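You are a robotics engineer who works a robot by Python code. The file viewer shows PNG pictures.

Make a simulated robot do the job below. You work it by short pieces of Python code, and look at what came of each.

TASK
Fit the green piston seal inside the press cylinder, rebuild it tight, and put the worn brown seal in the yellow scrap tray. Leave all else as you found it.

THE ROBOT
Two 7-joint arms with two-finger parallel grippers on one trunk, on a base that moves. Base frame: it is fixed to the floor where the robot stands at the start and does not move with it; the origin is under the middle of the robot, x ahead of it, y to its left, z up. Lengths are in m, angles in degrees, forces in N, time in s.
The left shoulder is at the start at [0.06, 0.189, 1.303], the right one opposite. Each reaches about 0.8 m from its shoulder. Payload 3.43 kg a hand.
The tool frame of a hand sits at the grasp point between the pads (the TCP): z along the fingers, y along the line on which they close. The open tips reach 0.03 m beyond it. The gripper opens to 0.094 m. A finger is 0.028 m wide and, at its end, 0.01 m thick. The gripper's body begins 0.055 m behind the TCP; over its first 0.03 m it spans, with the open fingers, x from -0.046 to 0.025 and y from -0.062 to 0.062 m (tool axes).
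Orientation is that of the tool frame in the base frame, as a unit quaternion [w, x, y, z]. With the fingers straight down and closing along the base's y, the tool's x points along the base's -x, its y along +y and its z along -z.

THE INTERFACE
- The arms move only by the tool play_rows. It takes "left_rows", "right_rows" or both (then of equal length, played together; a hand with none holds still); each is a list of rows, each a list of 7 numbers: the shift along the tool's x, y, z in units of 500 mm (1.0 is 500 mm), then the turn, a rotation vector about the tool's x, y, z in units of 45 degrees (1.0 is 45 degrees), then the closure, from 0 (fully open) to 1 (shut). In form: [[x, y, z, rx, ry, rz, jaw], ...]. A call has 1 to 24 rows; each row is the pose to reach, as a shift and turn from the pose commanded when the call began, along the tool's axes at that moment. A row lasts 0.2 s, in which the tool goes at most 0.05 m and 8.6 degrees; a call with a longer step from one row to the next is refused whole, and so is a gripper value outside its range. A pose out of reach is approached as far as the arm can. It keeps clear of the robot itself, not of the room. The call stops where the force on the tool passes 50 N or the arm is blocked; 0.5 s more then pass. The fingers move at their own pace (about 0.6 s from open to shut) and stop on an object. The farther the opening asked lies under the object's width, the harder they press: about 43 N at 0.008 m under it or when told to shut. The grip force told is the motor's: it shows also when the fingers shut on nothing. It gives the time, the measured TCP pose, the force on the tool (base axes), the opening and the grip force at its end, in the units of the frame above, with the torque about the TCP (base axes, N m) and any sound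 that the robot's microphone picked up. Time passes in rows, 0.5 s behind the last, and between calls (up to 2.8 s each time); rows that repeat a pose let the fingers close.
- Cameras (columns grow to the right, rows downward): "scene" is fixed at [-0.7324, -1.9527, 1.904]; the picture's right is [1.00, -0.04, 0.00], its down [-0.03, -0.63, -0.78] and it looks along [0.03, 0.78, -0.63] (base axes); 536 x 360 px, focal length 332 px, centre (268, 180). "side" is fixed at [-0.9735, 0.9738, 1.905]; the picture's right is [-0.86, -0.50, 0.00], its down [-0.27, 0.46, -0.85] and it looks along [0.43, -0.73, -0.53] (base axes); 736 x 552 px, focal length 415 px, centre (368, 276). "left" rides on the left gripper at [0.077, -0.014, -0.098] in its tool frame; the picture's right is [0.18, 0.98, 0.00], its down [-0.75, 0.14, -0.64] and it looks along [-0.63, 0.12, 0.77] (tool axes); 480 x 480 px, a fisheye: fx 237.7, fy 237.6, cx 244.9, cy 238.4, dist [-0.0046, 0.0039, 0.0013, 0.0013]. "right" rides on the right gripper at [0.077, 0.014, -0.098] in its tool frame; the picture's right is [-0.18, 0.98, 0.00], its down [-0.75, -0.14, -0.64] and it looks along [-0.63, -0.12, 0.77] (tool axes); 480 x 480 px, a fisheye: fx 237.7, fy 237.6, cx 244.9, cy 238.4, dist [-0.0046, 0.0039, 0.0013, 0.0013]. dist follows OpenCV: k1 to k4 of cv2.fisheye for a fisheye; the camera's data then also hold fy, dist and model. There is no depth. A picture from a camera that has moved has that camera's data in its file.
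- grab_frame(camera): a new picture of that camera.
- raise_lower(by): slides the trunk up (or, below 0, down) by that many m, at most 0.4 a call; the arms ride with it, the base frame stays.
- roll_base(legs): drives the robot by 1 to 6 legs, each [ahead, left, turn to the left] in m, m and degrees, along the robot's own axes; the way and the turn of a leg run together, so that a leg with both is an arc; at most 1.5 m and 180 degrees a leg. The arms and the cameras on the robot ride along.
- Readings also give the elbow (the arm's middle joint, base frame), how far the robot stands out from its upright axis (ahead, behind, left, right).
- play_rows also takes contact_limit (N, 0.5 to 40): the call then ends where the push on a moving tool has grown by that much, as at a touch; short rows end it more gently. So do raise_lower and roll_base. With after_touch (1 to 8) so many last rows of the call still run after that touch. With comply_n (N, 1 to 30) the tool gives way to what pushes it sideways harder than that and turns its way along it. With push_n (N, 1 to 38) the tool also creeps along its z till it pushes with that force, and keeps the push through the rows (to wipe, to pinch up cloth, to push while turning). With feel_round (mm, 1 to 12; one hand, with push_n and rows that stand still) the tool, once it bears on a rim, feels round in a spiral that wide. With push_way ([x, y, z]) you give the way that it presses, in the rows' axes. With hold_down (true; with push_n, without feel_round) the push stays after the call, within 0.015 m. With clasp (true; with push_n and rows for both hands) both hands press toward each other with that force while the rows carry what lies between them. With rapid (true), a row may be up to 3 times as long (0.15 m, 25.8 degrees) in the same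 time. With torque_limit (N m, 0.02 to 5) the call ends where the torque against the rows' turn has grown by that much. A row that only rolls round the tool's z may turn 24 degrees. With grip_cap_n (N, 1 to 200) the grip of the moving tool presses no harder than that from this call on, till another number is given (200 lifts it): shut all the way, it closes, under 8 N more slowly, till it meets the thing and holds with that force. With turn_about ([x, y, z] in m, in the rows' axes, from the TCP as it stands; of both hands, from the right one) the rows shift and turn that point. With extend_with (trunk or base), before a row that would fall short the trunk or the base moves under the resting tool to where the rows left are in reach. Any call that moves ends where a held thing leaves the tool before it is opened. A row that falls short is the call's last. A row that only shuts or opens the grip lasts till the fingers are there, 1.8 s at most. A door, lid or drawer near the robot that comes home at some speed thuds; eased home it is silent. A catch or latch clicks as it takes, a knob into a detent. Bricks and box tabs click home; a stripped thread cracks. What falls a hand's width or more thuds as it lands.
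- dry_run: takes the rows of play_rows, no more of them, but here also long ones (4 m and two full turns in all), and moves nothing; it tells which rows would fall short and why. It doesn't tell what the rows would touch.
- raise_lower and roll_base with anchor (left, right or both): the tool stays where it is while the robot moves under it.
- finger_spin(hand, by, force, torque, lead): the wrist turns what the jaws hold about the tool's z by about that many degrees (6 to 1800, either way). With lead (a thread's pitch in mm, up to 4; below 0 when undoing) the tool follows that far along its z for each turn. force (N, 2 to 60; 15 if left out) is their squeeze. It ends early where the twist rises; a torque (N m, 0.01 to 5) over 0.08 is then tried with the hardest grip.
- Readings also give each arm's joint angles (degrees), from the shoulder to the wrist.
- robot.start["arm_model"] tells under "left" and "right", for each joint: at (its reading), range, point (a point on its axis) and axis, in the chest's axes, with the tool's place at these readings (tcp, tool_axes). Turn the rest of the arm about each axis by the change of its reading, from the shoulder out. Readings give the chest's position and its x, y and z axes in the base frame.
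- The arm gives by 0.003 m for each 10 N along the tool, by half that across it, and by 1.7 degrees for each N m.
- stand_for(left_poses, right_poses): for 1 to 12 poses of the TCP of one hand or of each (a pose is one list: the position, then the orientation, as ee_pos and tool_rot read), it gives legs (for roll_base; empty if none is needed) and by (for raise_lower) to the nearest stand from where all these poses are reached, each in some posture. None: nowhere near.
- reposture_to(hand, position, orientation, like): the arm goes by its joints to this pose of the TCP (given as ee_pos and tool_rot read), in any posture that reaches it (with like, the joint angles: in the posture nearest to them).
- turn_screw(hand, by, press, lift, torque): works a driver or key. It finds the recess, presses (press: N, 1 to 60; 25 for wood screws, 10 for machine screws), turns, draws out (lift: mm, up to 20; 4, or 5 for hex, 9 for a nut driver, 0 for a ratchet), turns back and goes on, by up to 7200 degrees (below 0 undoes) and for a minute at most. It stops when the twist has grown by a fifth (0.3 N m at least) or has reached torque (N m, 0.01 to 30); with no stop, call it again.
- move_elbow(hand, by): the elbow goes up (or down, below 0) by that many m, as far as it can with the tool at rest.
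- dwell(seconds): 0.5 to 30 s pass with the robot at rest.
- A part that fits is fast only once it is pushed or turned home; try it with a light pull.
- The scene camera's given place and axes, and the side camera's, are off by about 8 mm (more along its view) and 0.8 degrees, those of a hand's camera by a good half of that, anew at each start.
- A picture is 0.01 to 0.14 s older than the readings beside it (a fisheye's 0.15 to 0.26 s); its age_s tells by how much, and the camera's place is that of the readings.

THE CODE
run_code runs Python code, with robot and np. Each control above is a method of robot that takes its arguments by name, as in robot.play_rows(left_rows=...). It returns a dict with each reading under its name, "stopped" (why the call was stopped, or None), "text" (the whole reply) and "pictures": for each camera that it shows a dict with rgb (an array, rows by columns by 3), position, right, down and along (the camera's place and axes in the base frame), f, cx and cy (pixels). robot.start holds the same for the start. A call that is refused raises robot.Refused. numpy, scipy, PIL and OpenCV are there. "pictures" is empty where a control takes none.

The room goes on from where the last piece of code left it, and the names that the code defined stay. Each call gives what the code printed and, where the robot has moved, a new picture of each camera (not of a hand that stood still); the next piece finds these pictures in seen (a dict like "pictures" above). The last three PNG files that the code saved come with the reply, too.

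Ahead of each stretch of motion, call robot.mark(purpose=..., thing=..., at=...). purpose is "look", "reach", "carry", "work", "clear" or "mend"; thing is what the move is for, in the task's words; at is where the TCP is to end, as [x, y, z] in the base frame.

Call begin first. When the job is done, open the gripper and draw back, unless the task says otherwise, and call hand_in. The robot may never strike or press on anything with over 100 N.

Request:
begin()

```text
The code runs in /workdir/runs/start0.
time_s: 0.0
left_ee_pos: [0.4885, 0.2957, 1.0445]
left_tool_rot: [0.0, 0.0, 1.0, 0.0]
left_wrist_force: [0.4, 0.2, 0.6]
left_wrist_torque: [0.0, -0.02, 0.03]
left_gripper_width: 0.0942
left_finger_force: 0.0
left_joint angles: [14.0, 43.1, 19.7, 85.1, 0.0, 32.1, -14.1]
left_elbow: [0.3161, 0.2529, 1.4609]
right_ee_pos: [0.3289, -0.1203, 1.0533]
right_tool_rot: [-0.001, 0.0, 1.0, 0.0]
right_wrist_force: [-0.1, -0.1, 0.1]
right_wrist_torque: [0.0, -0.02, -0.03]
right_gripper_width: 0.094
right_finger_force: 0.1
right_joint angles: [-14.3, 21.2, 30.7, 120.2, -0.1, 7.8, 14.4]
right_elbow: [0.2557, -0.1379, 1.5211]
trunk travel left (down, up): [-0.875, 0.115]
robot x, y, heading: [0.0024, 0.0012, -0.1]
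stands out: [0.538, 0.23, 0.358, 0.268]
chest position: [0.0017, 0.0004, 1.3029]
chest axes: [[1.0, 0.0, -0.0018], [0.0, 1.0, -0.0006], [0.0018, 0.0006, 1.0]]
at 0 s; pictures: scene, right, left, side
```

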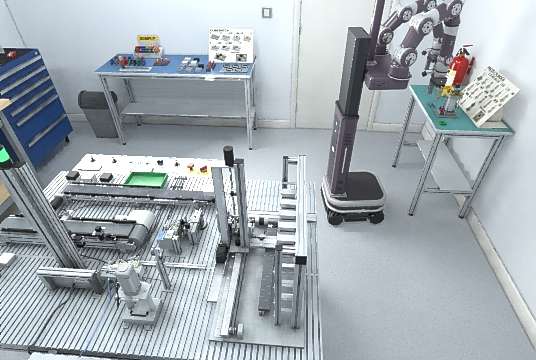

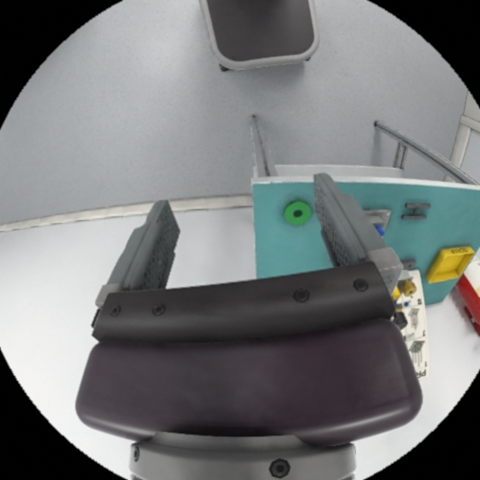

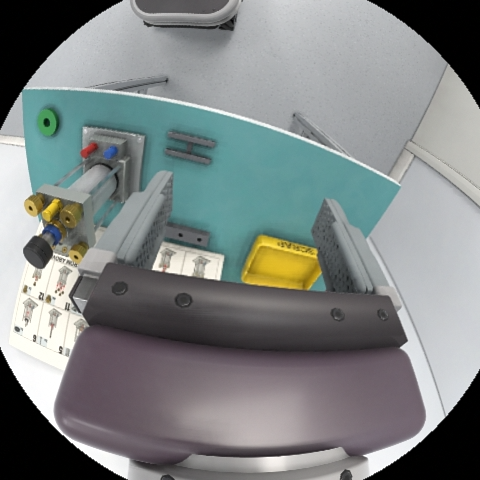

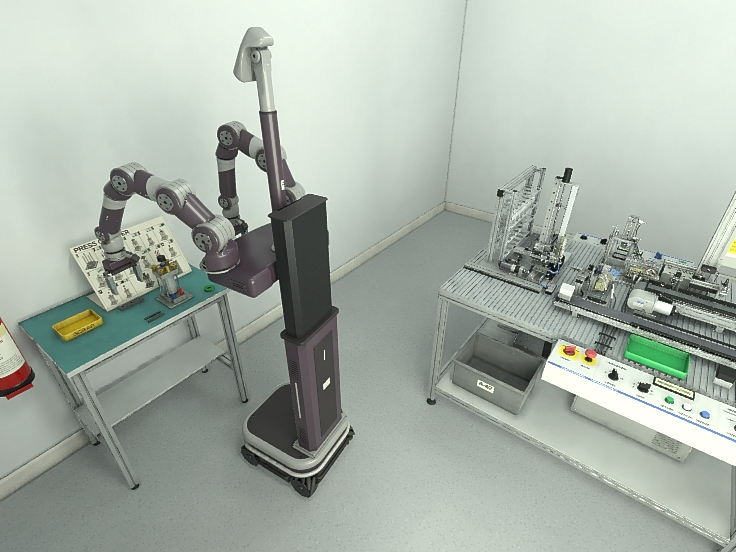

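```python
import cv2, numpy as np
from PIL import Image
P=robot.start['pictures']
for k,v in P.items():
    print(k,{a:(b if a!='rgb' else b.shape) for a,b in v.items()})
print(robot.start['arm_model'])
def crop(pic,x0,y0,x1,y1,s,name):
    im=Image.fromarray(pic['rgb'] if isinstance(pic,dict) else pic).crop((x0,y0,x1,y1)).resize((int((x1-x0)*s),int((y1-y0)*s)),Image.BICUBIC); im.save(name); return im
crop(P['left'],0,80,240,380,4,'a.png')
crop(P['side'],40,200,240,360,6,'b.png')
crop(P['scene'],400,30,530,150,8,'c.png')
```

```text
scene {'position': array([-0.7324, -1.9527,  1.904 ]), 'right': array([ 0.9991, -0.0432,  0.    ]), 'down': array([-0.0271, -0.6271, -0.7784]), 'along': array([ 0.0337,  0.7777, -0.6277]), 'f': 332.5, 'cx': 268.0, 'cy': 180.0, 'age_s': 0.019, 'rgb': (360, 536, 3)}
right {'position': array([ 0.2521, -0.1057,  1.1511]), 'right': array([ 1.829e-01,  9.831e-01, -2.000e-04]), 'down': array([ 0.7548, -0.1403,  0.6407]), 'along': array([ 0.6299, -0.1173, -0.7678]), 'f': 237.7, 'cx': 244.9, 'cy': 238.4, 'fy': 237.6, 'dist': array([-0.0046,  0.0039,  0.0013,  0.0013]), 'model': 'fisheye', 'age_s': 0.176, 'rgb': (480, 480, 3)}
left {'position': array([0.4118, 0.2808, 1.143 ]), 'right': array([-0.1834,  0.983 ,  0.001 ]), 'down': array([0.7527, 0.1398, 0.6433]), 'along': array([ 0.6323,  0.1187, -0.7656]), 'f': 237.7, 'cx': 244.9, 'cy': 238.4, 'fy': 237.6, 'dist': array([-0.0046,  0.0039,  0.0013,  0.0013]), 'model': 'fisheye', 'age_s': 0.234, 'rgb': (480, 480, 3)}
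side {'position': array([-0.9735,  0.9738,  1.905 ]), 'right': array([-0.8637, -0.504 ,  0.    ]), 'down': array([-0.2687,  0.4604, -0.8461]), 'along': array([ 0.4264, -0.7307, -0.5331]), 'f': 414.6, 'cx': 368.0, 'cy': 276.0, 'age_s': 0.038, 'rgb': (552, 736, 3)}
{'left': {'at': [14.05, 43.07, 19.71, 85.06, 0.02, 32.11, -14.07], 'range': [[-129.0, 129.0], [-18.0, 155.0], [-26.0, 95.0], [2.0, 147.0], [-164.0, 164.0], [-115.0, 55.0], [-172.0, 172.0]], 'point': [[0.0578, 0.1881, -0.0994], [0.0576, 0.1881, 0.0006], [0.1626, 0.2143, 0.1168], [0.3149, 0.2524, 0.1589], [0.3882, 0.2708, 0.1042], [0.4834, 0.2946, -0.0513], [0.4836, 0.2947, -0.1213]], 'axis': [[-0.0018, -0.0006, 1.0], [-0.2428, 0.9701, 0.0001], [-0.2428, 0.9701, 0.0001], [-0.2428, 0.9701, 0.0001], [-0.5179, -0.1297, 0.8456], [-0.243, 0.97, 0.0], [-0.0027, -0.0006, 1.0]], 'slides': [False, False, False, False, False, False, False], 'tcp': [0.4839, 0.2948, -0.2563], 'tool_axes': [[-1.0, 0.0001, -0.0027], [0.0001, 1.0, 0.0006], [0.0027, 0.0006, -1.0]]}, 'right': {'at': [-14.33, 21.2, 30.75, 120.17, -0.07, 7.85, 14.39], 'range': [[-129.0, 129.0], [-18.0, 155.0], [-26.0, 95.0], [2.0, 147.0], [-164.0, 164.0], [-115.0, 55.0], [-172.0, 172.0]], 'point': [[0.0578, -0.1895, -0.0996], [0.0576, -0.1896, 0.0004], [0.113, -0.1755, 0.1485], [0.2547, -0.1393, 0.2194], [0.2996, -0.1278, 0.1385], [0.3244, -0.1214, -0.0437], [0.3246, -0.1214, -0.1137]], 'axis': [[0.0018, 0.0006, -1.0], [-0.2475, 0.9689, 0.0001], [-0.2475, 0.9689, 0.0001], [-0.2475, 0.9689, 0.0001], [0.1347, 0.0345, -0.9903], [-0.2486, 0.9686, -0.0001], [0.0025, 0.0006, -1.0]], 'slides': [False, False, False, False, False, False, False], 'tcp': [0.3249, -0.1213, -0.2487], 'tool_axes': [[-1.0, 0.0, -0.0025], [0.0, 1.0, 0.0006], [0.0025, 0.0006, -1.0]]}}
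at 0 s; pictures: a.png, b.png, c.png
```

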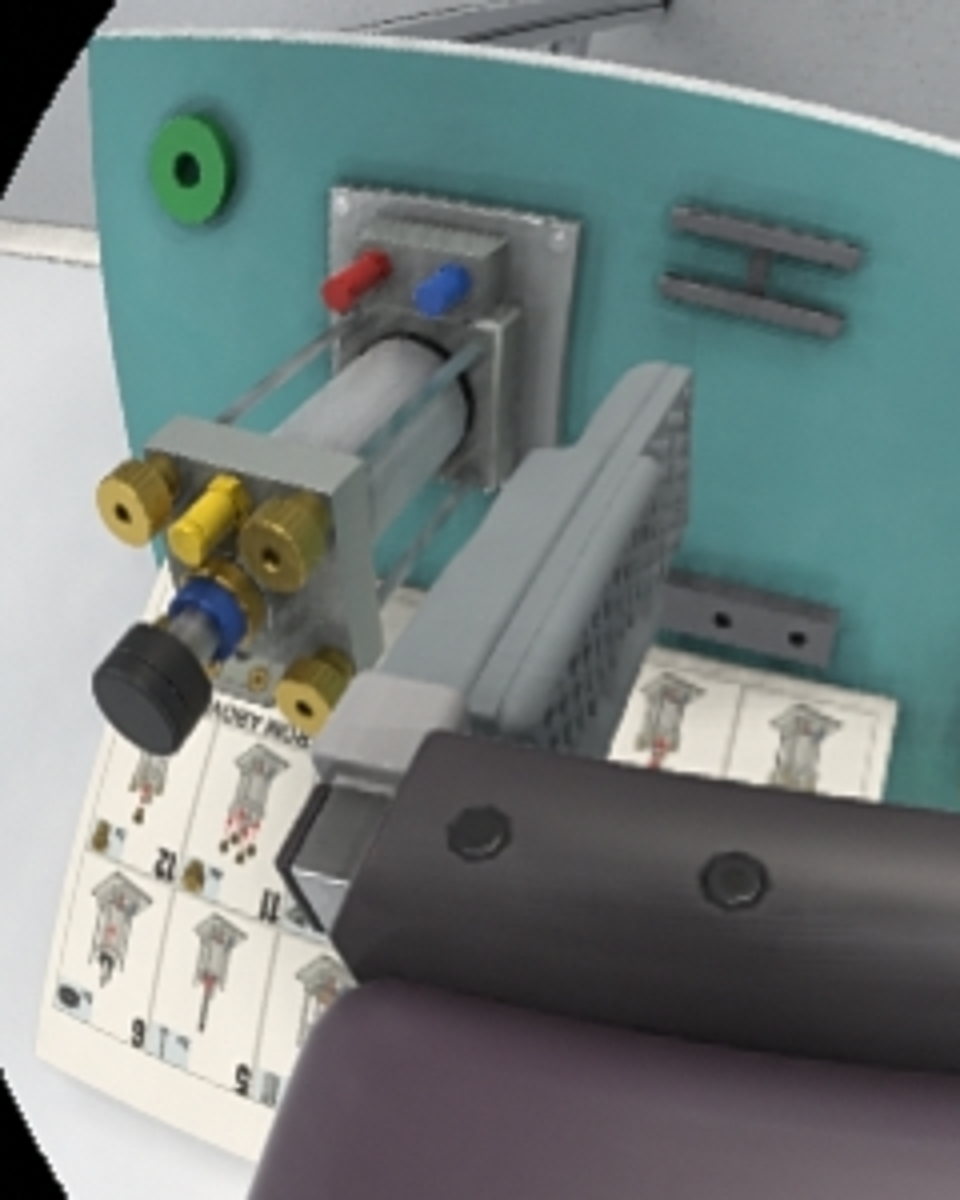

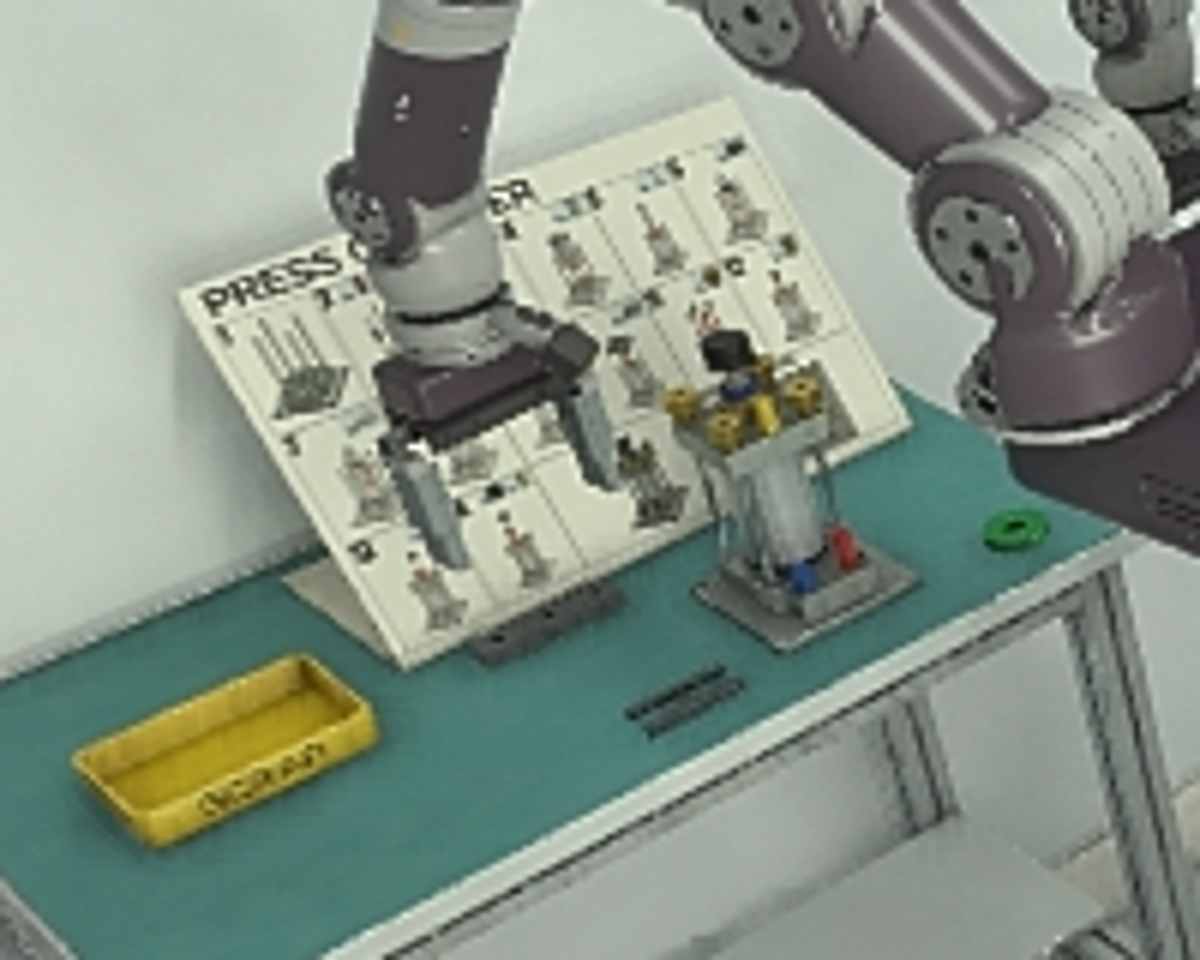

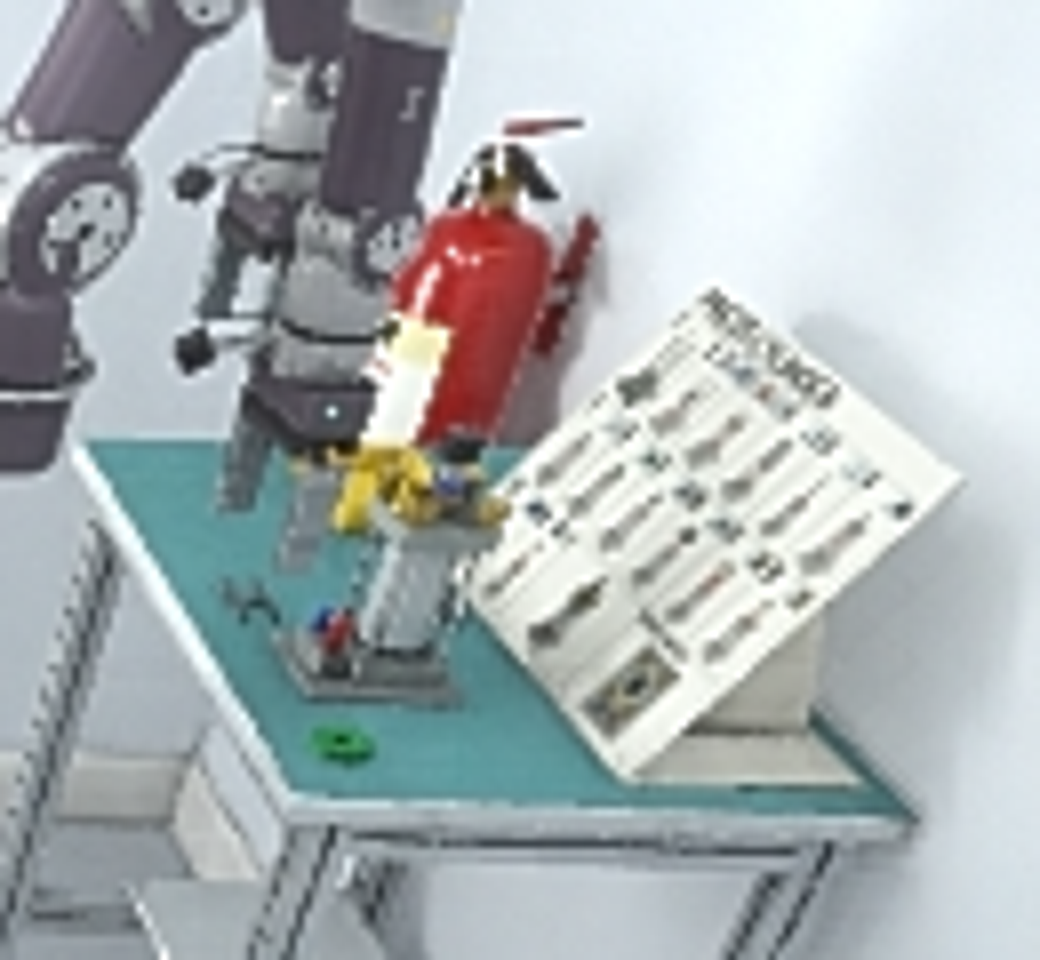

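```python
from scipy.spatial.transform import Rotation as Rot
def ray(pic,u,v):
    x=(u-pic['cx'])/pic['f']; y=(v-pic['cy'])/pic.get('fy',pic['f'])
    if pic.get('model')=='fisheye':
        td=np.hypot(x,y); k=pic['dist']; t=td
        for _ in range(10):
            t=td/(1+k[0]*t**2+k[1]*t**4+k[2]*t**6+k[3]*t**8)
        s=np.sin(t)/td if td>1e-9 else 1
        d=np.array([x*s,y*s,np.cos(t)])
    else:
        d=np.array([x,y,1.]); d/=np.linalg.norm(d)
    w=d[0]*np.array(pic['right'])+d[1]*np.array(pic['down'])+d[2]*np.array(pic['along'])
    return np.array(pic['position']),w/np.linalg.norm(w)
def proj(pic,X):
    X=np.asarray(X,float); D=X-np.array(pic['position'])
    x=D@np.array(pic['right']); y=D@np.array(pic['down']); z=D@np.array(pic['along'])
    if pic.get('model')=='fisheye':
        r=np.hypot(x,y); t=np.arctan2(r,z); k=pic['dist']
        td=t*(1+k[0]*t**2+k[1]*t**4+k[2]*t**6+k[3]*t**8)
        s=td/np.maximum(r,1e-9)
        return np.stack([pic['cx']+pic['f']*x*s,pic['cy']+pic['fy']*y*s],-1)
    return np.stack([pic['cx']+pic['f']*x/z,pic['cy']+pic['f']*y/z],-1)
def tri(*obs):
    A=np.zeros((3,3));b=np.zeros(3);rs=[]
    for pic,u,v in obs:
        o,d=ray(pic,u,v);M=np.eye(3)-np.outer(d,d);A+=M;b+=M@o;rs.append((o,M))
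    X=np.linalg.solve(A,b)
    return X,[round(float(np.linalg.norm(M@(X-o))),4) for o,M in rs]
def onz(pic,u,v,z):
    o,d=ray(pic,u,v);return o+d*(z-o[2])/d[2]
def plane_view(pic,o,ex,ey,w,h,res,name=None):
    # image col along ex, row along ey
    nx=int(w/res);ny=int(h/res)
    gx,gy=np.meshgrid(np.arange(nx)*res,np.arange(ny)*res)
    X=np.array(o)+gx[...,None]*np.array(ex)+gy[...,None]*np.array(ey)
    uv=proj(pic,X).astype(np.float32)
    im=cv2.remap(pic['rgb'],uv[...,0],uv[...,1],cv2.INTER_CUBIC)
    if name: Image.fromarray(im).save(name)
    return im
L=P['left'];R=P['right'];S=P['side'];C=P['scene']
print('seal',tri((L,47,122.5),(R,297.5,213)))
print('seal',tri((L,47,122.5),(R,297.5,213),(S,209,288),(C,442.7,123)))
print('knob',tri((L,36.5,253.5),(S,161,257),(C,457.5,86)))
print('blue plug',tri((L,109,153),(R,381,230),(S,173.7,295)))
crop(P['right'],230,150,480,400,4,'a.png')
crop(P['left'],220,150,420,320,5,'b.png')
```

```text
seal (array([ 0.4991566 , -0.05510427,  0.79891195]), [0.0004, 0.0004])
seal (array([ 0.49979795, -0.05401452,  0.80886356]), [0.0068, 0.0062, 0.0019, 0.0105])
knob (array([0.59466647, 0.07364202, 1.01140233]), [0.0081, 0.0029, 0.0057])
blue plug (array([0.53735332, 0.1010608 , 0.84288753]), [0.0038, 0.0049, 0.0062])
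at 0 s; pictures: a.png, b.png
```

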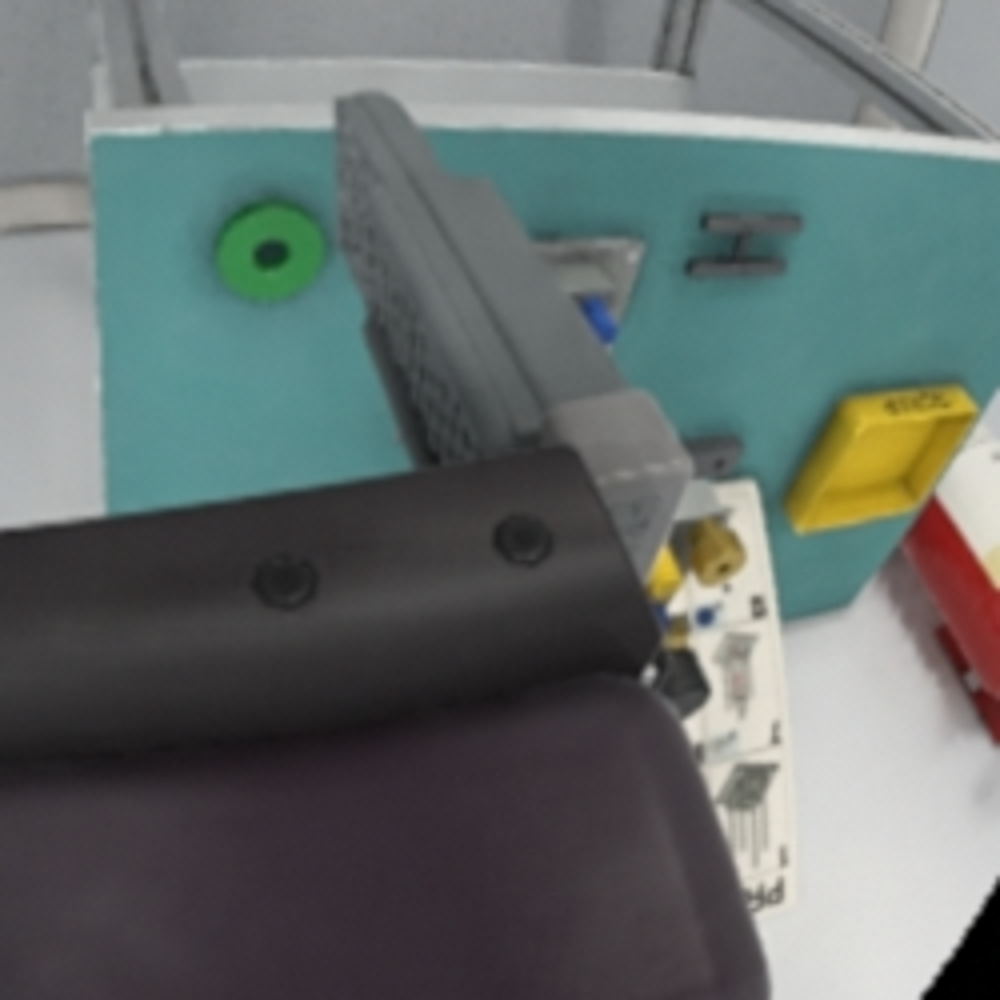

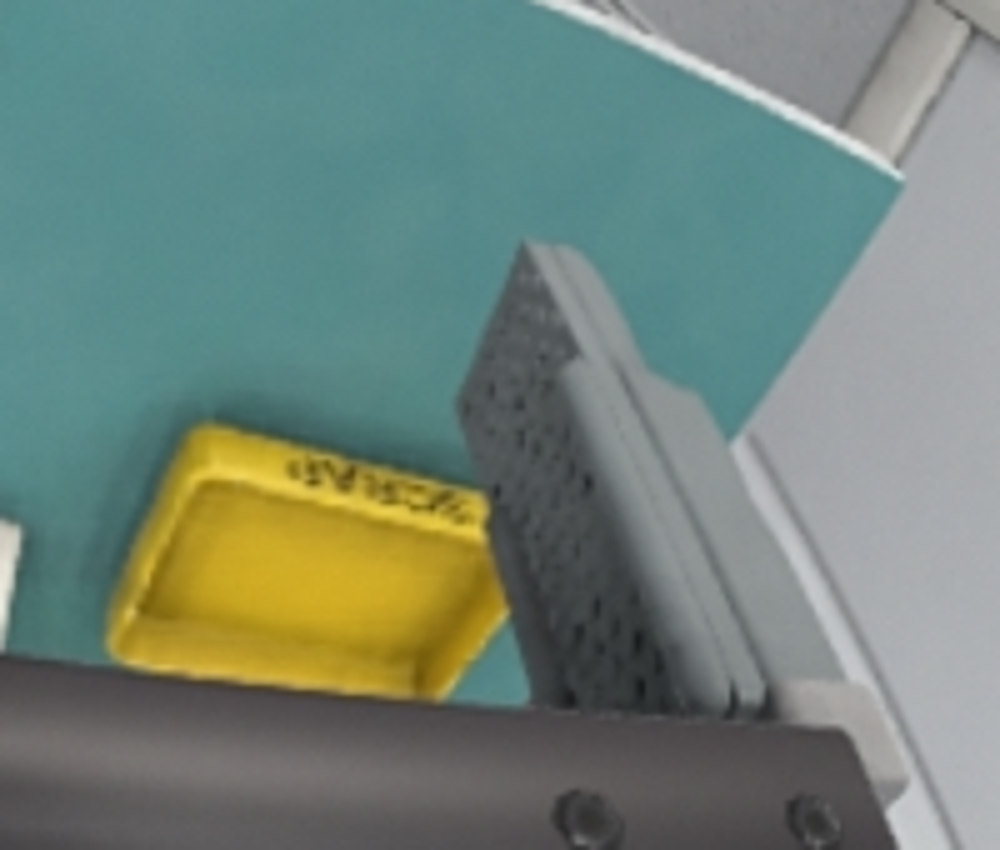

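```python
def topview(pic,z,x0,x1,y0,y1,res,name=None,grid=0.05):
    # up = +x, right = -y
    im=plane_view(pic,[x1,y1,z],[0,-1,0],[-1,0,0],y1-y0,x1-x0,res).copy()
    if grid:
        for x in np.arange(np.ceil(x0/grid)*grid,x1,grid):
            r=int((x1-x)/res); cv2.line(im,(0,r),(12,r),(255,0,0),1); cv2.putText(im,'%.3f'%x,(14,r+4),0,0.4,(255,0,0),1)
            for y in np.arange(np.ceil(y0/grid)*grid,y1,grid):
                c=int((y1-y)/res); cv2.drawMarker(im,(c,r),(255,0,255),cv2.MARKER_CROSS,5,1)
        for y in np.arange(np.ceil(y0/grid)*grid,y1,grid):
            c=int((y1-y)/res); cv2.line(im,(c,0),(c,12),(255,0,0),1); cv2.putText(im,'%.3f'%y,(c-18,24),0,0.4,(255,0,0),1)
    if name: Image.fromarray(im).save(name)
    return im
a=topview(L,0.792,0.4,0.95,-0.2,0.8,0.0008,'a.png')
a=topview(R,0.792,0.4,0.95,-0.2,0.8,0.0008,'b.png')
print(tri((S,107,311),(L,224,255)), tri((S,191,270),(C,478.5,127.5)))
print(tri((S,70,248.5),(C,488.5,66)),tri((S,161.5,216),(C,520.5,89.5)))
for n in ['side','scene']:
    fr=[robot.grab_frame(camera=n)['pictures'][n]['rgb'].astype(float) for i in range(6)]
    globals()['avg_'+n]=np.mean(fr,0).astype(np.uint8)
crop(avg_side,60,205,200,320,9,'c.png')
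```

```text
(array([0.72926729, 0.30005422, 0.81776044]), [0.0008, 0.0008]) (array([ 0.70891592, -0.12394983,  0.81345448]), [0.0043, 0.0043])
(array([0.89632783, 0.27361968, 1.069303  ]), [0.0016, 0.0016]) (array([ 0.85091502, -0.13757234,  1.07448962]), [0.0056, 0.0056])
at 0 s; pictures: a.png, b.png, c.png
```

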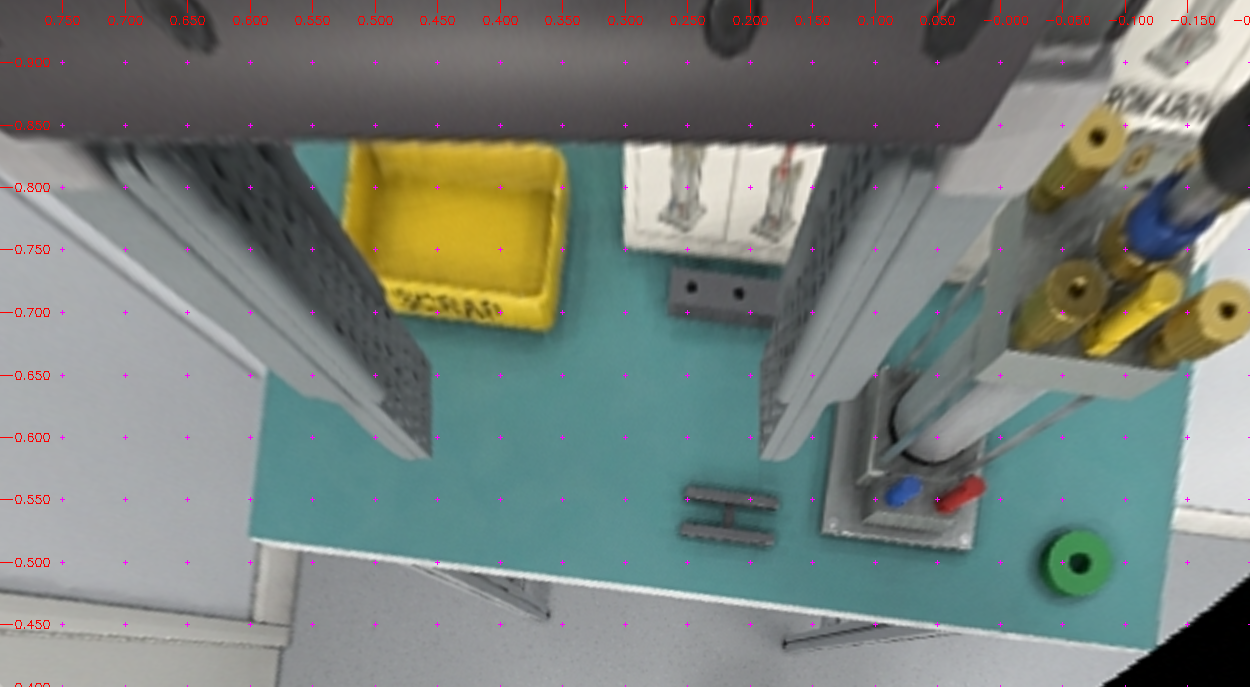

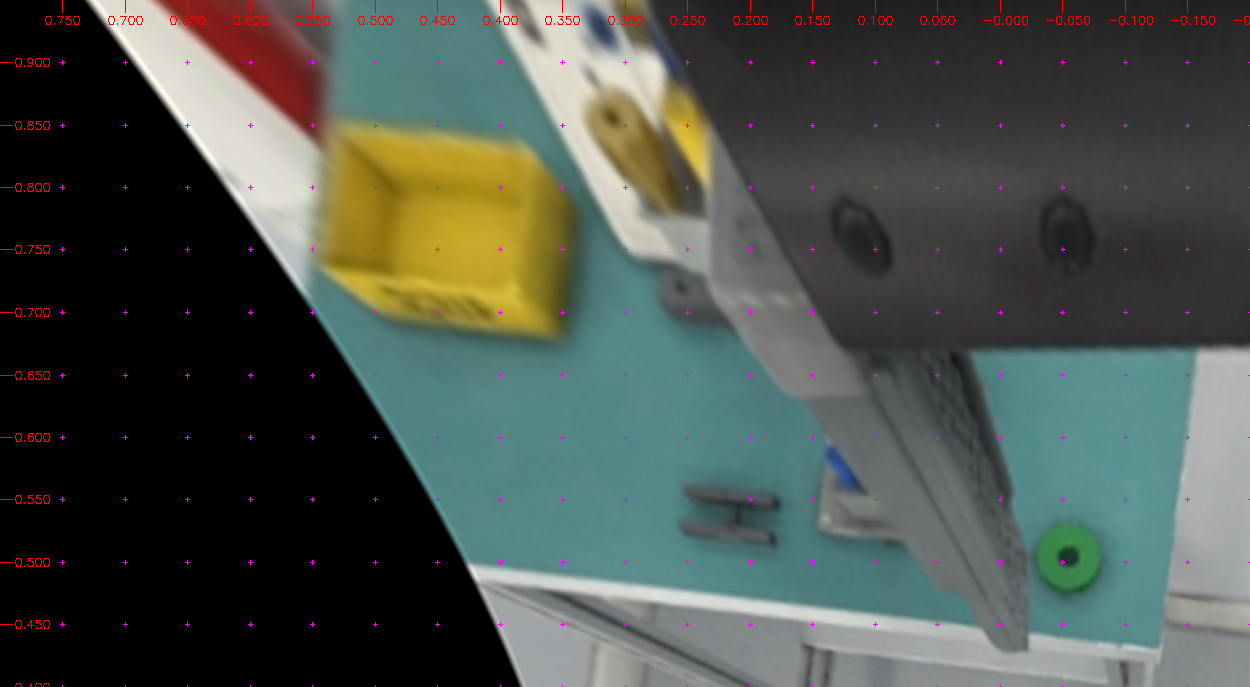

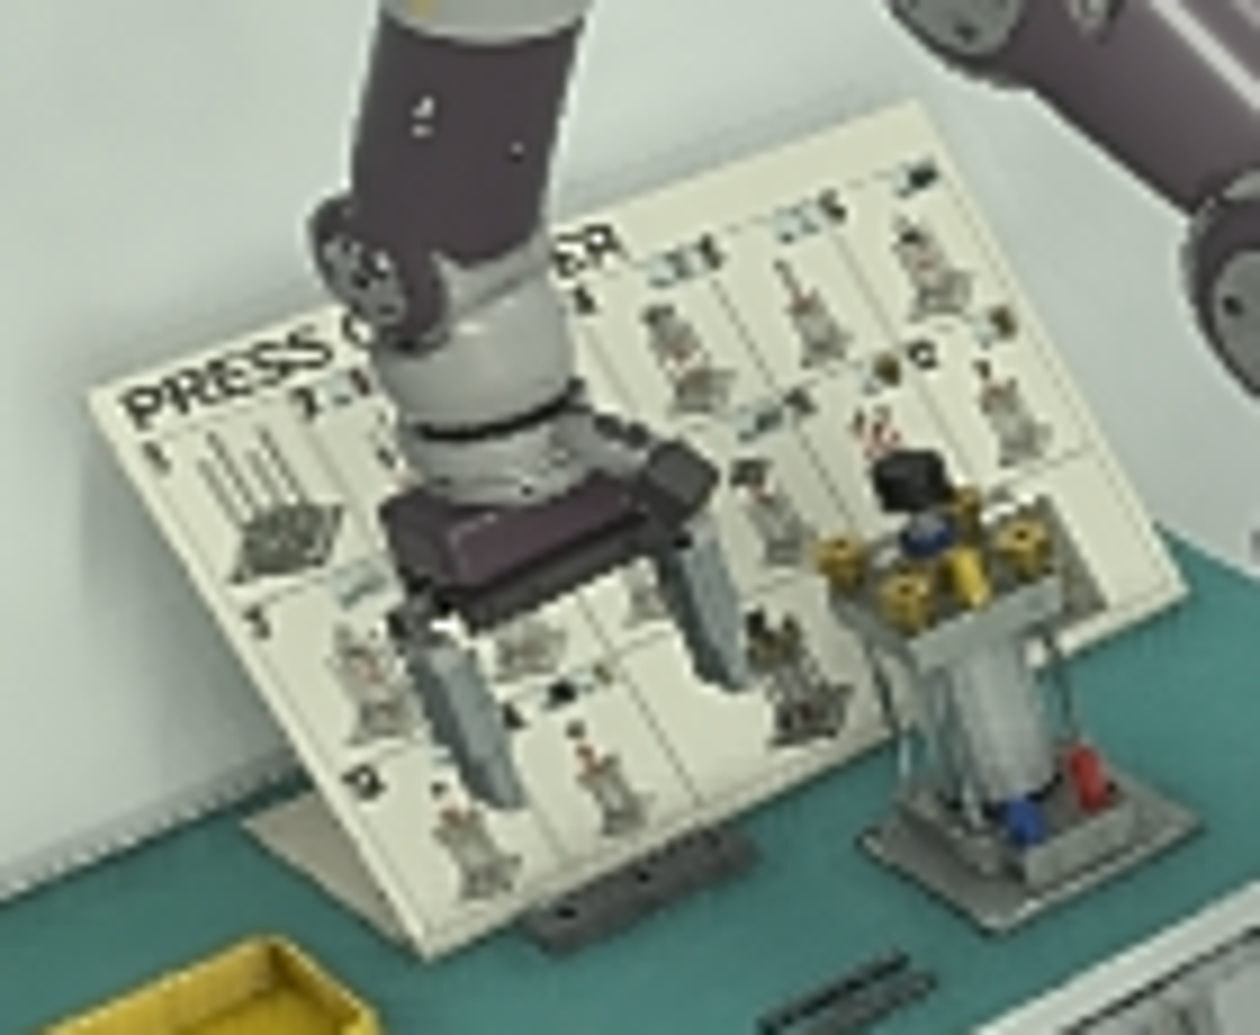

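```python
print([k for k in robot.start.keys()])
from scipy.spatial.transform import Slerp
ST={}
def upd(r):
    for k,v in r.items():
        if k not in('pictures','text'): ST[k]=v
    return r
upd(robot.start)
def q2R(q): return Rot.from_quat([q[1],q[2],q[3],q[0]])
def R2q(R):
    q=R.as_quat(); return [q[3],q[0],q[1],q[2]]
def pose(h): return np.array(ST[h+'_ee_pos'],float),q2R(ST[h+'_tool_rot'])
DOWN=q2R([0,0,1,0])
def ori(yaw=0,pitch=0,roll=0):
    # yaw about base z (left +), pitch: fingers tip forward (toward the yawed +x), roll about the tool z
    return Rot.from_euler('z',yaw,degrees=True)*Rot.from_euler('y',-pitch,degrees=True)*DOWN*Rot.from_euler('z',roll,degrees=True)
JAW={'left':0.,'right':0.}
def jaw_for(w): return float(np.clip(1-w/0.094,0,1))
def path(h,wps,step=0.04,astep=7.5,n=None,blend=0.02,ease=True,start=None):
    # wps: list of (pos,R or None,jaw or None); gives absolute rows
    p0,R0=start if start else pose(h); j0=JAW[h]
    ps=[p0];Rs=[R0];js=[j0]
    for w in wps:
        ps.append(np.array(w[0],float)); Rs.append(w[1] if len(w)>1 and w[1] is not None else Rs[-1]); js.append(w[2] if len(w)>2 and w[2] is not None else js[-1])
    s=[0]
    for i in range(1,len(ps)):
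        s.append(s[-1]+max(np.linalg.norm(ps[i]-ps[i-1])/step,np.degrees((Rs[i-1].inv()*Rs[i]).magnitude())/astep,1e-3))
    s=np.array(s);T=s[-1]
    N=n or max(1,int(np.ceil(T+(1.0 if ease and T>1.5 else 0))))
    t=np.arange(1,N+1)/N
    if ease and N>=3:
        v=np.ones(N);v[0]=0.6;v[-1]=0.45; t=np.cumsum(v)/v.sum()
    sl=Slerp(s,Rot.concatenate(Rs)); out=[]
    for tt in t:
        x=min(tt*T,T)
        out.append((np.array([np.interp(x,s,[p[k] for p in ps]) for k in range(3)]),sl(x),float(np.interp(x,s,js))))
    return out
def torows(h,ab,start=None):
    p0,R0=start if start else pose(h)
    return [list(map(float,np.r_[R0.inv().apply(p-p0)/0.5,(R0.inv()*R).as_rotvec(degrees=True)/45,j])) for p,R,j in ab]
def show(r,hs=('left','right')):
    for h in hs:
        p,R=pose(h); 
        print(h,'pos',np.round(p,4),'z',np.round(R.apply([0,0,1]),3),'y',np.round(R.apply([0,1,0]),3),'F',ST[h+'_wrist_force'],'T',ST[h+'_wrist_torque'],'w',ST[h+'_gripper_width'],'ff',ST[h+'_finger_force'],'q',ST[h+'_joint angles'])
    print('t',ST.get('time_s'),'stopped',r.get('stopped'),'|',r['text'].strip().split('\n')[-1][:600] if 0 else '')
ab=path('left',[([0.60,0.25,1.10],ori(-7,15)),([0.735,0.17,1.06],ori(-12,32))])
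r=robot.dry_run(left_rows=torows('left',ab)); print(r['text'])
```

```text
['stopped', 'text', 'time_s', 'left_ee_pos', 'left_tool_rot', 'left_wrist_force', 'left_wrist_torque', 'left_gripper_width', 'left_finger_force', 'left_joint angles', 'left_elbow', 'right_ee_pos', 'right_tool_rot', 'right_wrist_force', 'right_wrist_torque', 'right_gripper_width', 'right_finger_force', 'right_joint angles', 'right_elbow', 'trunk travel left (down, up)', 'robot x, y, heading', 'stands out', 'chest position', 'chest axes', 'pictures', 'arm_model']
every row is in reach
at 0 s; pictures: scene, side
```

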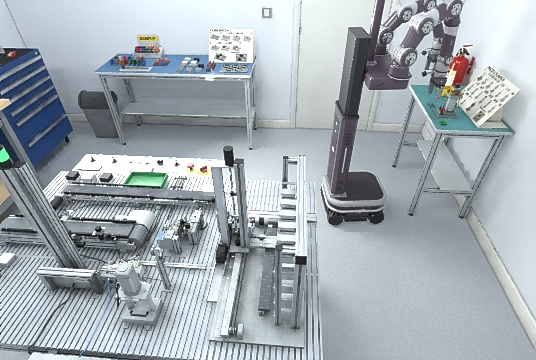

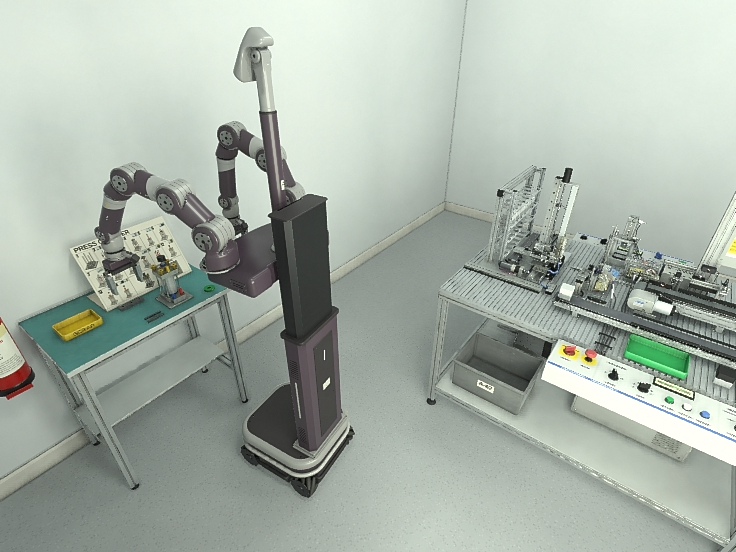

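```python
CAM={}
for h in('left','right'):
    p,Rr=pose(h);pc=P[h]
    CAM[h]={k:Rr.inv().apply(pc[k]-(p if k=='position' else 0)) for k in('position','right','down','along')}
print(CAM)
def fakecam(h,p,Rr):
    d=dict(P[h])
    for k in('position','right','down','along'): d[k]=Rr.apply(CAM[h][k])+(np.array(p) if k=='position' else 0)
    return d
BL=np.array([0.745,0.298,0.795]);BR=np.array([0.695,-0.124,0.795]);TL=np.array([0.896,0.277,1.065])
def drawboard(h,p,Rr):
    fc=fakecam(h,p,Rr); im=cv2.resize(P[h]['rgb'],None,fx=1,fy=1).copy()
    for a in np.linspace(0.02,0.98,7):
        pts=proj(fc,[BL+a*(BR-BL)+b*(TL-BL) for b in np.linspace(0.02,0.9,20)]); cv2.polylines(im,[pts.astype(np.int32)],False,(255,0,0),1)
    for b in np.linspace(0.02,0.9,4):
        pts=proj(fc,[BL+a*(BR-BL)+b*(TL-BL) for a in np.linspace(0.02,0.98,20)]); cv2.polylines(im,[pts.astype(np.int32)],False,(255,0,0),1)
    pts=proj(fc,[[0.595,0.074,z] for z in np.linspace(0.8,1.01,10)]); cv2.polylines(im,[pts.astype(np.int32)],False,(0,0,255),3)
    return im
ims=[]
for cam,yaw,pit in [((0.65,0.16,1.06),-15,45),((0.64,0.12,1.09),-7,48),((0.64,0.12,1.12),-7,42)]:
    Rr=ori(yaw,pit);p=np.array(cam)-Rr.apply(CAM['left']['position']);print(p,p+Rr.apply([0,0,0.03]))
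    ims.append(drawboard('left',p,Rr))
    print(robot.dry_run(left_rows=torows('left',[(p,Rr,0)]))['text'])
Image.fromarray(np.hstack(ims)).save('a.png')
```

```text
{'left': {'position': array([ 0.0767, -0.0149, -0.0985]), 'right': array([ 0.1834,  0.983 , -0.001 ]), 'down': array([-0.7527,  0.1398, -0.6433]), 'along': array([-0.6323,  0.1187,  0.7656])}, 'right': {'position': array([ 0.07699545,  0.0146    , -0.0976462 ]), 'right': array([-1.82900034e-01,  9.83100000e-01, -1.65800034e-04]), 'down': array([-0.75351709, -0.1403    , -0.64220832]), 'along': array([-0.63143434, -0.1173    ,  0.76653867])}}
[0.77352023 0.14232847 1.04458507] [0.79401061 0.13683809 1.02337187]
every row is in reach
[0.76540977 0.11961351 1.08108984] [0.78753793 0.11689652 1.06101593]
every row is in reach
[0.76380828 0.11981015 1.09812255] [0.78373257 0.11736376 1.07582821]
every row is in reach
at 0 s; pictures: scene, side, a.png
```

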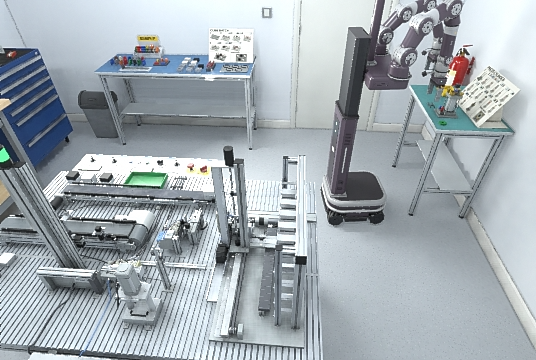

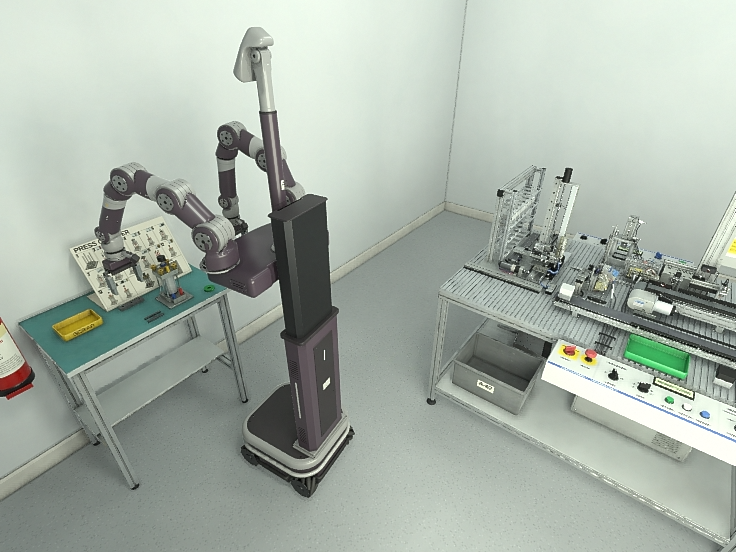

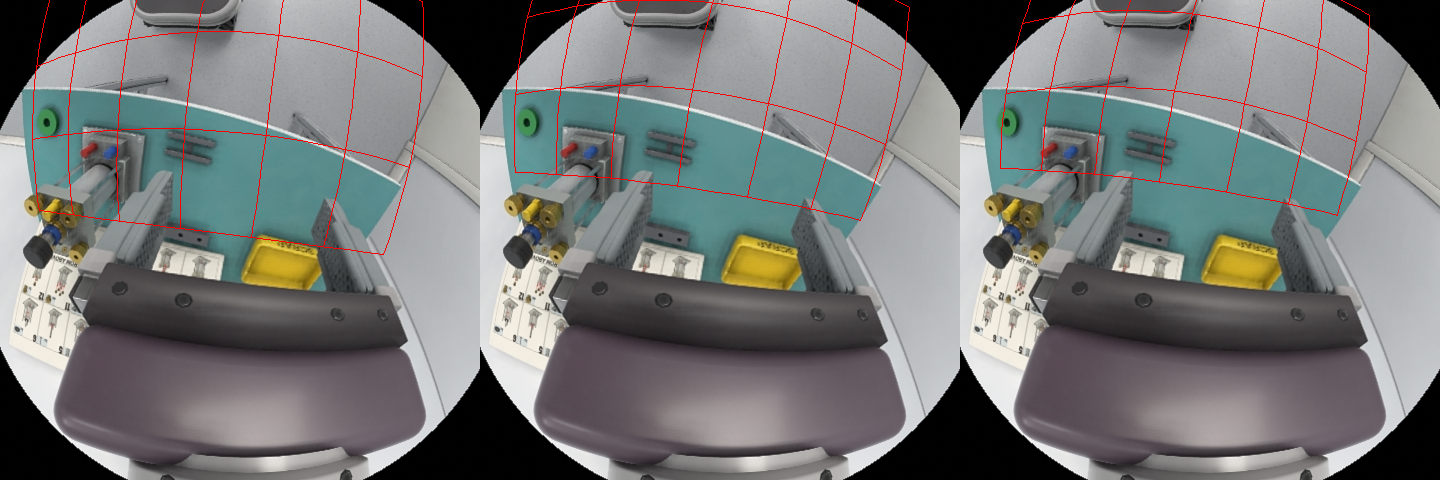

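```python
def play(h,ab,**kw):
    r=None
    st=pose(h)
    for i in range(0,len(ab),24):
        part=ab[i:i+24]
        r=upd(robot.play_rows(**{h+'_rows':torows(h,part,st)},**kw)); JAW[h]=part[-1][2]; st=(part[-1][0],part[-1][1])
        if r['stopped']: break
    return r
def go(h,wps,step=0.04,astep=7.0,n=None,ease=True,**kw):
    r=play(h,path(h,wps,step=step,astep=astep,n=n,ease=ease),**kw); show(r,(h,)); return r
def avg(cam,n=5):
    ps=[robot.grab_frame(camera=cam)['pictures'][cam] for i in range(n)]
    d=dict(ps[-1]); d['rgb']=np.mean([p['rgb'].astype(float) for p in ps],0).round().astype(np.uint8); return d
L0=avg('left');R0=avg('right')
Rr=ori(-12,36);p=np.array([0.645,0.135,1.085])-Rr.apply(CAM['left']['position']);print(p)
robot.mark(purpose='look',thing='press cylinder assembly board',at=list(p))
r=go('left',[([0.62,0.235,1.075],ori(-6,17)),(p,Rr)])
print(r['text'])
L1=avg('left')
```

```text
[0.76542517 0.12463571 1.05039495]
left pos [0.7635 0.1252 1.0501] z [ 0.57  -0.119 -0.813] y [0.206 0.978 0.001] F [-0.1, -0.4, -0.9] T [0.02, 0.01, 0.0] w 0.0942 ff 0.1 q [-3.9, 92.1, -6.5, 23.5, 7.9, 35.7, -13.0]
t 2.6 stopped None | 
time_s: 2.6
left_ee_pos: [0.7635, 0.1252, 1.0501]
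left_tool_rot: [0.304, 0.099, 0.947, -0.031]
left_wrist_force: [-0.1, -0.4, -0.9]
left_wrist_torque: [0.02, 0.01, 0.0]
left_gripper_width: 0.0942
left_finger_force: 0.1
left_joint angles: [-3.9, 92.1, -6.5, 23.5, 7.9, 35.7, -13.0]
left_elbow: [0.3791, 0.1656, 1.2736]
right_ee_pos: [0.3287, -0.1207, 1.053]
right_tool_rot: [-0.001, 0.0, 1.0, 0.0]
right_wrist_force: [-0.2, 0.7, 0.2]
right_wrist_torque: [0.01, 0.01, -0.01]
right_gripper_width: 0.094
right_finger_force: 0.1
right_joint angles: [-14.4, 21.2, 30.8, 120.2, -0.2, 7.8, 14.6]
right_elbow: [0.2557, -0.1379, 1.5211]
left joints allow a turn about the tool's z of: [160.0, -180.0]
trunk travel left (down, up): [-0.875, 0.115]
robot x, y, heading: [0.0024, 0.0012, -0.1]
stands out: [0.804, 0.23, 0.259, 0.268]
chest position: [0.0021, -0.0001, 1.3029]
chest axes: [[1.0, 0.0, -0.0022], [0.0, 1.0, -0.0001], [0.0022, 0.0001, 1.0]]
at 3 s; pictures: scene, left, side
```

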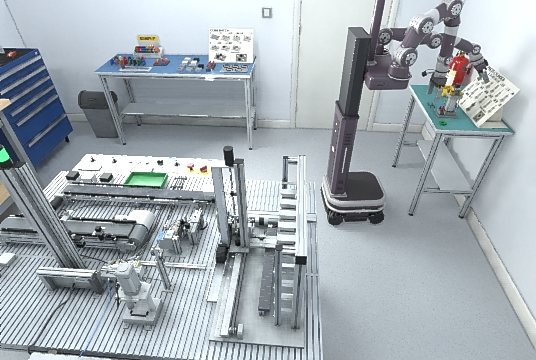

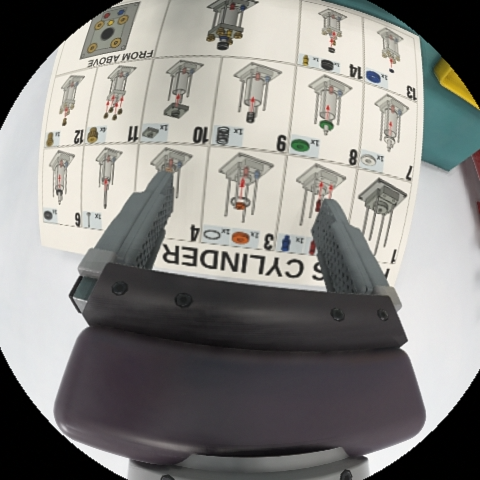

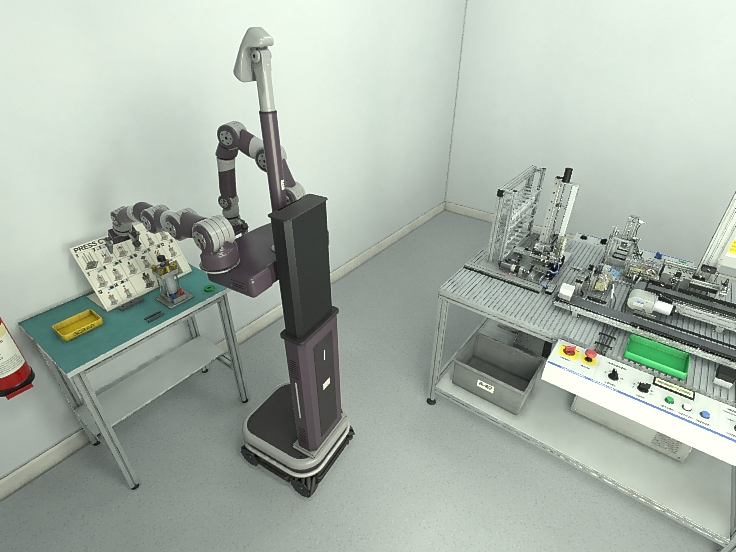

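```python
ex=(BR-BL)/np.linalg.norm(BR-BL); ey=(BL-TL); ey-=ex*(ey@ex); ey/=np.linalg.norm(ey)
im=plane_view(L1,TL-0.01*ex-0.01*ey,ex,ey,0.45,0.33,0.0002)
def sharp(im,s=3,a=1.0):
    b=cv2.GaussianBlur(im,(0,0),s); return np.clip(im.astype(float)*(1+a)-a*b.astype(float),0,255).astype(np.uint8)
im=sharp(im,4,0.9)
print(im.shape)
Image.fromarray(im[150:1150,0:1200]).save('a.png')
Image.fromarray(im[150:1150,1050:]).save('b.png')
Image.fromarray(im[1050:,:]).resize((1687,450)).save('c.png')
```

```text
(1650, 2250, 3)
at 3 s; pictures: a.png, b.png, c.png
```

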